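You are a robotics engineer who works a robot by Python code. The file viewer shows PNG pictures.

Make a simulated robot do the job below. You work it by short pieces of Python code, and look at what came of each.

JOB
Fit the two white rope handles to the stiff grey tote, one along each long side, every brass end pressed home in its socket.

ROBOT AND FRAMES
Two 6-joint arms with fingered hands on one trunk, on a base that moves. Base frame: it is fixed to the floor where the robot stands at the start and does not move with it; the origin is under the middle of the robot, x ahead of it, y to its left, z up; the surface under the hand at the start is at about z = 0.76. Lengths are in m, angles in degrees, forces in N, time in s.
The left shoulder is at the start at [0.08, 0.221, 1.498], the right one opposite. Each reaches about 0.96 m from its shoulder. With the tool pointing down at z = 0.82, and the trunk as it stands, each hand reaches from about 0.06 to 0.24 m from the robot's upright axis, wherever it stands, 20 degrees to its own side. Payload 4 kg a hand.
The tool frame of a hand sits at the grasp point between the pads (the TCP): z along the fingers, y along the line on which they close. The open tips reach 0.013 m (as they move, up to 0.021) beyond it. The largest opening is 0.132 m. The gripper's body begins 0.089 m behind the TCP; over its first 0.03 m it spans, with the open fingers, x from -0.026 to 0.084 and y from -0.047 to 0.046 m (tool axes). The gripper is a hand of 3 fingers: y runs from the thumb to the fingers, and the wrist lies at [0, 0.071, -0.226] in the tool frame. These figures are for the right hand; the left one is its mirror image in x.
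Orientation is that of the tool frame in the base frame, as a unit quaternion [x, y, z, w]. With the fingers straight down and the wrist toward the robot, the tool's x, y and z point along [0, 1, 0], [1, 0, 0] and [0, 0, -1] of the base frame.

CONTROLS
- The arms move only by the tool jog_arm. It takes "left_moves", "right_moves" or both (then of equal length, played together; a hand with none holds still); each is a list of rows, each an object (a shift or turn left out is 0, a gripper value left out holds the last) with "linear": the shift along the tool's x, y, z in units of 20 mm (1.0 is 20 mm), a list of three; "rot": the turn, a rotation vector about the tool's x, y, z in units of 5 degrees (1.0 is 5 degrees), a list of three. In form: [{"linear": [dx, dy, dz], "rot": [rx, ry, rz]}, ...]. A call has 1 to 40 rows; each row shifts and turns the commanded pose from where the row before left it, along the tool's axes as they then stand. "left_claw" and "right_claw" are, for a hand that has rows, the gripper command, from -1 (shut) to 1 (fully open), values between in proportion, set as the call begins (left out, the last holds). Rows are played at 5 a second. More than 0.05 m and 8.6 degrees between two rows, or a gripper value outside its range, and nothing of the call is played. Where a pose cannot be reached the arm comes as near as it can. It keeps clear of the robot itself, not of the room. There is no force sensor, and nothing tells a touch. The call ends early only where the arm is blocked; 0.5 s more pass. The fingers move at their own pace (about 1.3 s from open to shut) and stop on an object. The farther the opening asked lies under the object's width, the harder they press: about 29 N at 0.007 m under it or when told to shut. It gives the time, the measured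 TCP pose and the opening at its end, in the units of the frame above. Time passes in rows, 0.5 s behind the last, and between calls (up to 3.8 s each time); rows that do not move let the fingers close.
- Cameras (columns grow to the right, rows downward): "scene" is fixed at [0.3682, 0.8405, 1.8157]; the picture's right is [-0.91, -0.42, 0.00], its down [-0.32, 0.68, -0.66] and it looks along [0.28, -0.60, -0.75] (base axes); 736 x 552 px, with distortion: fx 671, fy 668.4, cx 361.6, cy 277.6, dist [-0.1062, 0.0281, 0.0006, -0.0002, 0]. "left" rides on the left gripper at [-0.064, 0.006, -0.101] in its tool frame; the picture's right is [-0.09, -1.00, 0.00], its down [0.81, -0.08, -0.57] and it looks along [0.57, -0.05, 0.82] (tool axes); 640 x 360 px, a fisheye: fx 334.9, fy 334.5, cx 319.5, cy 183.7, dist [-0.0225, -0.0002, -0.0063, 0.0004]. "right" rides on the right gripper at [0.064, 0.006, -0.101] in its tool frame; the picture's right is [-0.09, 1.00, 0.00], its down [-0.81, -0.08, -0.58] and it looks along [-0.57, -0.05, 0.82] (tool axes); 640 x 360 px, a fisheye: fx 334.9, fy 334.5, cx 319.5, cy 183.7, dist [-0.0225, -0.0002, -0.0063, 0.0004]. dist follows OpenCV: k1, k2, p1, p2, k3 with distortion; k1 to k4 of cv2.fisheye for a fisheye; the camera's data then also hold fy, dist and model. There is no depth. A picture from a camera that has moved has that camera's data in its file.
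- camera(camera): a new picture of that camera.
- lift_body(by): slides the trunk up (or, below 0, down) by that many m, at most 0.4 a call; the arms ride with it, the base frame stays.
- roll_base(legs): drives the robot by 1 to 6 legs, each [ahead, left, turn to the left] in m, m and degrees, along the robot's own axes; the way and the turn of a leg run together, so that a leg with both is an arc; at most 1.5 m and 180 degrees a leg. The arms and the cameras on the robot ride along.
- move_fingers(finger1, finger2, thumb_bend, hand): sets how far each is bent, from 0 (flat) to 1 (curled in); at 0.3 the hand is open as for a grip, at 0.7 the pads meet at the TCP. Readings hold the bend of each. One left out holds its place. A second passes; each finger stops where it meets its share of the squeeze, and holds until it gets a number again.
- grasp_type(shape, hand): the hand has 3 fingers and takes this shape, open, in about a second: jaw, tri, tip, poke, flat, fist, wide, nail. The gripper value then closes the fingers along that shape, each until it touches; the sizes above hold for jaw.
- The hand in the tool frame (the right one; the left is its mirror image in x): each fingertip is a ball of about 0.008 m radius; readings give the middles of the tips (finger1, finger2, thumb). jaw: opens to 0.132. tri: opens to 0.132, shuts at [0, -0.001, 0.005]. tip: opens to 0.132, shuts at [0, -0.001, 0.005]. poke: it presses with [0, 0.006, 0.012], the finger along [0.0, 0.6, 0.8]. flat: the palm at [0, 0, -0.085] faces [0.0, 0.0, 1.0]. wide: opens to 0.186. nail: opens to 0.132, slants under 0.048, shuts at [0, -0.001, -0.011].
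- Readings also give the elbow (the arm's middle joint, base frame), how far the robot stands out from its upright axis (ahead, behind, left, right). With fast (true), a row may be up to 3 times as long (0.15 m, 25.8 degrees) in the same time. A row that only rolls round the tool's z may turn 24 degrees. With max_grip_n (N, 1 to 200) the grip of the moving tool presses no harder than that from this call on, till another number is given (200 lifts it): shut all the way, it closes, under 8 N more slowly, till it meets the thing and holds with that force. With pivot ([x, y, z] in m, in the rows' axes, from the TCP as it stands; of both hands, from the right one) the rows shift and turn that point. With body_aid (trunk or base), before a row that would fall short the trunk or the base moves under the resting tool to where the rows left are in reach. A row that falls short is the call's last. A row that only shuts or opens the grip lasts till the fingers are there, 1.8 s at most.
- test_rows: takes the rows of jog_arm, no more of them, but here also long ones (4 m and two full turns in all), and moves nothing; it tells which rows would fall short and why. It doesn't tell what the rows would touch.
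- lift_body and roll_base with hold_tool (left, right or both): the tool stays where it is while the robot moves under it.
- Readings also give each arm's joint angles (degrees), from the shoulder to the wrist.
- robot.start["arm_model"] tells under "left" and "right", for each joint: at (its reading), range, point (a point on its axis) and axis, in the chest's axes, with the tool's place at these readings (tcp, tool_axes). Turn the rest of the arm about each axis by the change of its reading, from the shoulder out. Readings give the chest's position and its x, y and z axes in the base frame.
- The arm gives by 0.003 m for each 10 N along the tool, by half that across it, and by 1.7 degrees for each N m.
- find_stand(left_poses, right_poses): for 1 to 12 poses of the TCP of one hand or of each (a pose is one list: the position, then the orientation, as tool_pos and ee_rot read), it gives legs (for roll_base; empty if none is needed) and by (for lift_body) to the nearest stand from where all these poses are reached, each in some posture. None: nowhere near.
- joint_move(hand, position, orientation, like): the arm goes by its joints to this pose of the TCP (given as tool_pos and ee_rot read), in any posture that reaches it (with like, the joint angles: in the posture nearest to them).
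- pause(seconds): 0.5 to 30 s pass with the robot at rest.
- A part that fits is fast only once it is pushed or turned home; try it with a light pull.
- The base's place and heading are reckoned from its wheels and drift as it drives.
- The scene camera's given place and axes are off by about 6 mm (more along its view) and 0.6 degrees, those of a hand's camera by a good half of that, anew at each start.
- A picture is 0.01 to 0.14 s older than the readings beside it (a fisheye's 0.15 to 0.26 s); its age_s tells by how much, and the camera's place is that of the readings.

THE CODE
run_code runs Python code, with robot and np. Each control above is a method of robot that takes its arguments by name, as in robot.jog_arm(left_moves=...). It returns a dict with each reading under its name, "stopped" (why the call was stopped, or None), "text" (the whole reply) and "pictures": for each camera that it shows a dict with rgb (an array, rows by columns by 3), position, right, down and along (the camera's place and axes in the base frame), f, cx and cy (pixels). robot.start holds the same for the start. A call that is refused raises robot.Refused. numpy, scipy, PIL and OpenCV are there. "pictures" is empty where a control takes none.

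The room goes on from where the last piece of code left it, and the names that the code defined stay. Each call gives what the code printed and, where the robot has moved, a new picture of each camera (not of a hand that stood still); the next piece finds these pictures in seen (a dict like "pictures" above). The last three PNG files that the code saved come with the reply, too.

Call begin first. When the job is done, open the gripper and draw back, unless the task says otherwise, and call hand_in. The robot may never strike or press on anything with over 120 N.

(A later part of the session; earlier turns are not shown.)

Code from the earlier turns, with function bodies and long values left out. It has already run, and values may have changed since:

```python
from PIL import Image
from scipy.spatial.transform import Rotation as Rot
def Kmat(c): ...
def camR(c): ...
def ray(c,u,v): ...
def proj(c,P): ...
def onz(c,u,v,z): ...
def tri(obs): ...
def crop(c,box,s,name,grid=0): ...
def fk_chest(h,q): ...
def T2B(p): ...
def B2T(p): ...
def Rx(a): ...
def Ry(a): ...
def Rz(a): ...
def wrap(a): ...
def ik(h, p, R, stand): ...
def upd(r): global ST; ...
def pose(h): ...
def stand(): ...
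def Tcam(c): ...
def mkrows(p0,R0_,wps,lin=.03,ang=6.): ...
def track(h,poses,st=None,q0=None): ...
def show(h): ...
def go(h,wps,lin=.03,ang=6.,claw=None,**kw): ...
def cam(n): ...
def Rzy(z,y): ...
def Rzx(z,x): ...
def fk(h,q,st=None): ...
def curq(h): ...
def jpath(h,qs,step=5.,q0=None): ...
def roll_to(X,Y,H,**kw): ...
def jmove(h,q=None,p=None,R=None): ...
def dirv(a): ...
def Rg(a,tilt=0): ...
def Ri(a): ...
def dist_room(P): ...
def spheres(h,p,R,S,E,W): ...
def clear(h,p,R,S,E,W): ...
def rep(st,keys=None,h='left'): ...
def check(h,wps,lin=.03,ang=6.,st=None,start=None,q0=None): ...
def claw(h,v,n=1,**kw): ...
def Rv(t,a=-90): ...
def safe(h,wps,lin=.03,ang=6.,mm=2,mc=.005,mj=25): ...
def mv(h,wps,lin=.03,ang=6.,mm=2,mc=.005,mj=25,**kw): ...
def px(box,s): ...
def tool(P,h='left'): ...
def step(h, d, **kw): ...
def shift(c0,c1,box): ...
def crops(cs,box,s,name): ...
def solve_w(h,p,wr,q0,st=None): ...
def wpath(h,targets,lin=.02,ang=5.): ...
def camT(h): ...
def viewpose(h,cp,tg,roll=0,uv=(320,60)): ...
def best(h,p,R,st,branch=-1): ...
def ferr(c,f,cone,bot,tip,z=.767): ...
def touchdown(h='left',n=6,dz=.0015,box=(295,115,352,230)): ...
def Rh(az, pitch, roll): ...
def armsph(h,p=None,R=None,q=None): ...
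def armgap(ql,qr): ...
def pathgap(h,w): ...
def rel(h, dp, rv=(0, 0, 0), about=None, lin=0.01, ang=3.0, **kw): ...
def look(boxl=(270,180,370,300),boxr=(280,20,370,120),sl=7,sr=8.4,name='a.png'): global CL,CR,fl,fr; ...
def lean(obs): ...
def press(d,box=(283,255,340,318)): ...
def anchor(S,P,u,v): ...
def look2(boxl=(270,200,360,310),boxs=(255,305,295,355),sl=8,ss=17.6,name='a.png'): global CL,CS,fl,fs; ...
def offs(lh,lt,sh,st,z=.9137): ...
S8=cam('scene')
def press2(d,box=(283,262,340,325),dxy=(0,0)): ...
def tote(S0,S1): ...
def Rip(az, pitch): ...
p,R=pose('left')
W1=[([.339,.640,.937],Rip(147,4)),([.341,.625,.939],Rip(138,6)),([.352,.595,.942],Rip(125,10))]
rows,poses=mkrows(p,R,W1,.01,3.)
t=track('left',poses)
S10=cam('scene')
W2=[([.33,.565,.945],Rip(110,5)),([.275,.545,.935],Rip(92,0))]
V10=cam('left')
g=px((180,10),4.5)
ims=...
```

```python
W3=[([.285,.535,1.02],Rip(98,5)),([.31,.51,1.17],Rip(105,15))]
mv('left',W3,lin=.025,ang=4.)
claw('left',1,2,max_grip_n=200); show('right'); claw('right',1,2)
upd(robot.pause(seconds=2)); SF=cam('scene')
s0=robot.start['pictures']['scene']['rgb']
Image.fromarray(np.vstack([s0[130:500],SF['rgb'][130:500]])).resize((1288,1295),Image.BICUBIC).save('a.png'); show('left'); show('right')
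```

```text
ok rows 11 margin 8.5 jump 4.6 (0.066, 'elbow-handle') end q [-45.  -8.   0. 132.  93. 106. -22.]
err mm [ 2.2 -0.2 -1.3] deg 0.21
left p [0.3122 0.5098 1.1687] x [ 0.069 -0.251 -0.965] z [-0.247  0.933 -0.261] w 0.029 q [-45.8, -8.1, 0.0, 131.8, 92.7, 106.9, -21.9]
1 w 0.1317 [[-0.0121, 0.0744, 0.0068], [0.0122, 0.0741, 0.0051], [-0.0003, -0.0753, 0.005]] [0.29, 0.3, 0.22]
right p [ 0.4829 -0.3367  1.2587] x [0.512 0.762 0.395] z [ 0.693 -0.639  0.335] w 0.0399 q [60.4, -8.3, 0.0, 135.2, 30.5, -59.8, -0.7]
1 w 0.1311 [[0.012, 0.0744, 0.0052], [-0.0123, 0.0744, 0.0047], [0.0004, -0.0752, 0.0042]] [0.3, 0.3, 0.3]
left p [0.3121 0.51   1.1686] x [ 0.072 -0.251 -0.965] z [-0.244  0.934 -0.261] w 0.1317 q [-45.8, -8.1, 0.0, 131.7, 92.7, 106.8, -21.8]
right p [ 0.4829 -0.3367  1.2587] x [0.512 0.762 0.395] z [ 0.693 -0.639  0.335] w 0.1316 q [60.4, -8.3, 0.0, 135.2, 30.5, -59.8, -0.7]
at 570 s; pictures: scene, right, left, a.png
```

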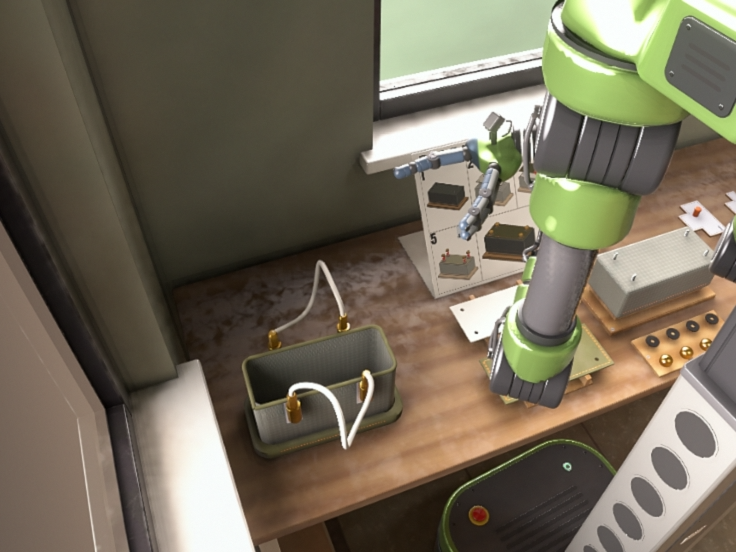

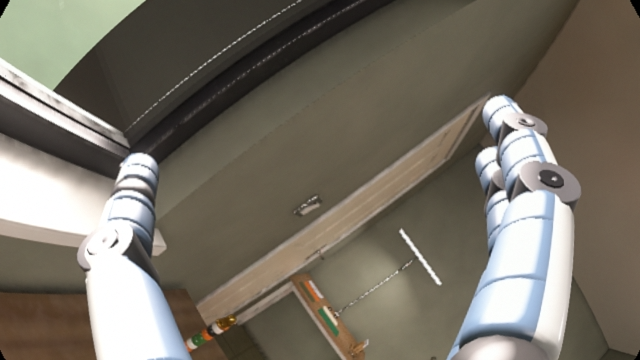

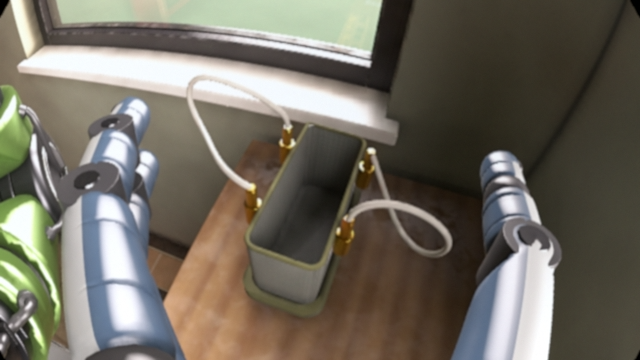

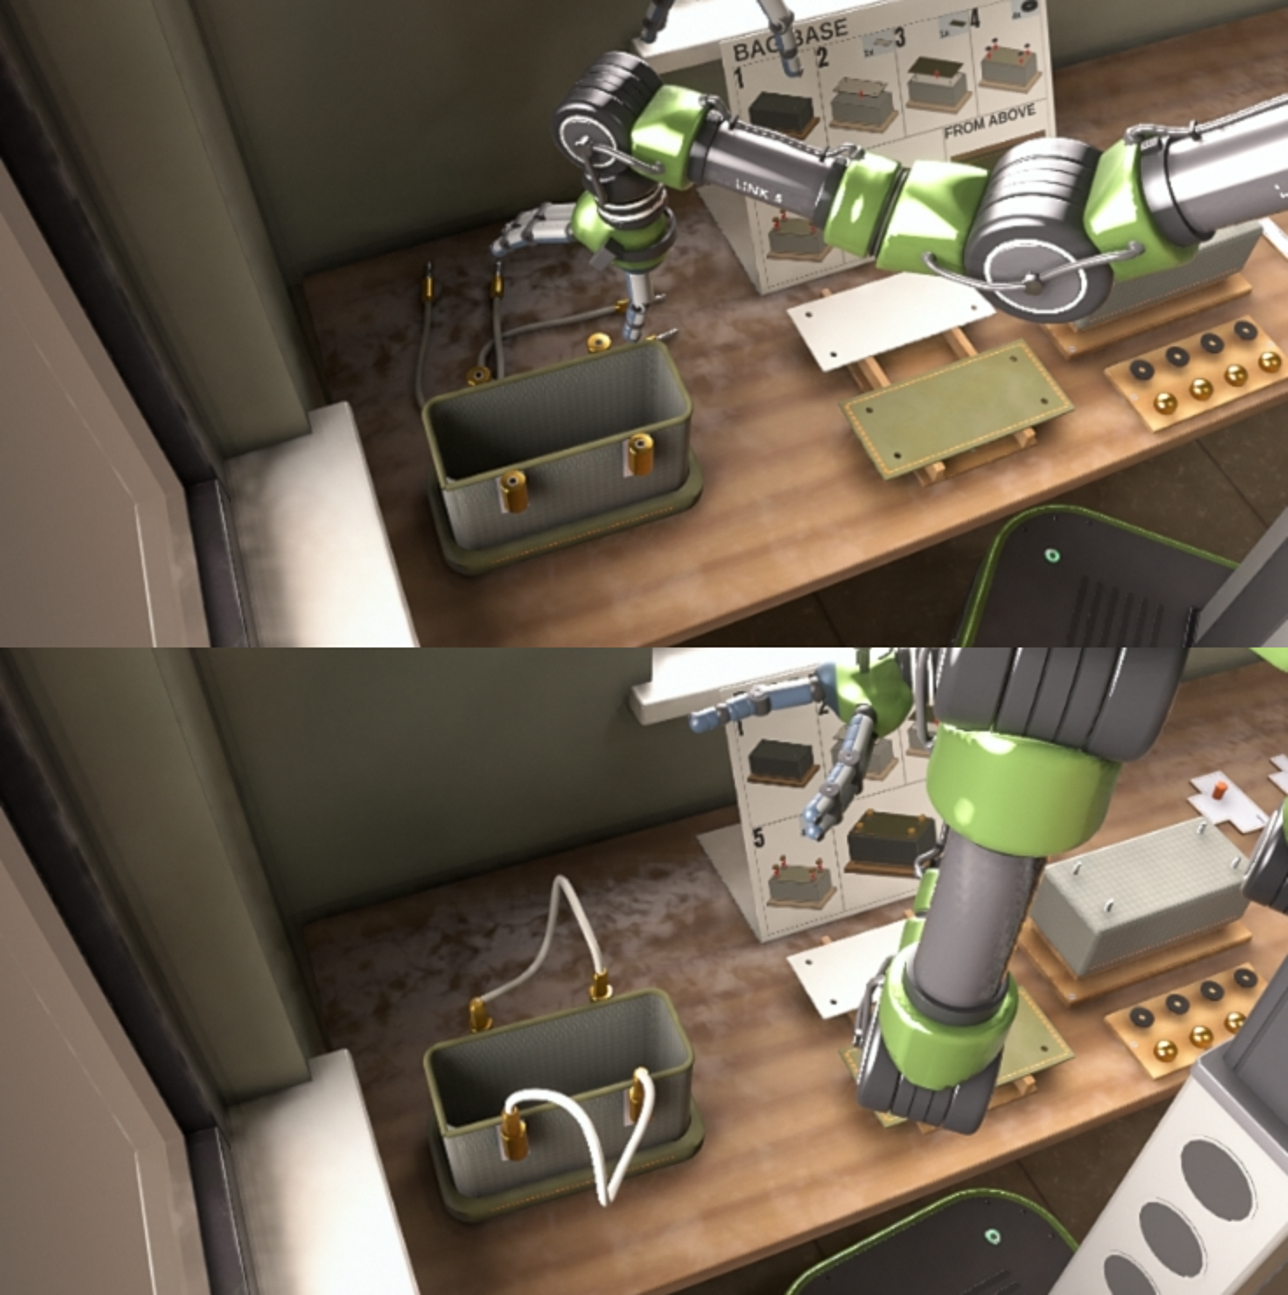

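Request:
hand_in()

```text
Handed in.
```

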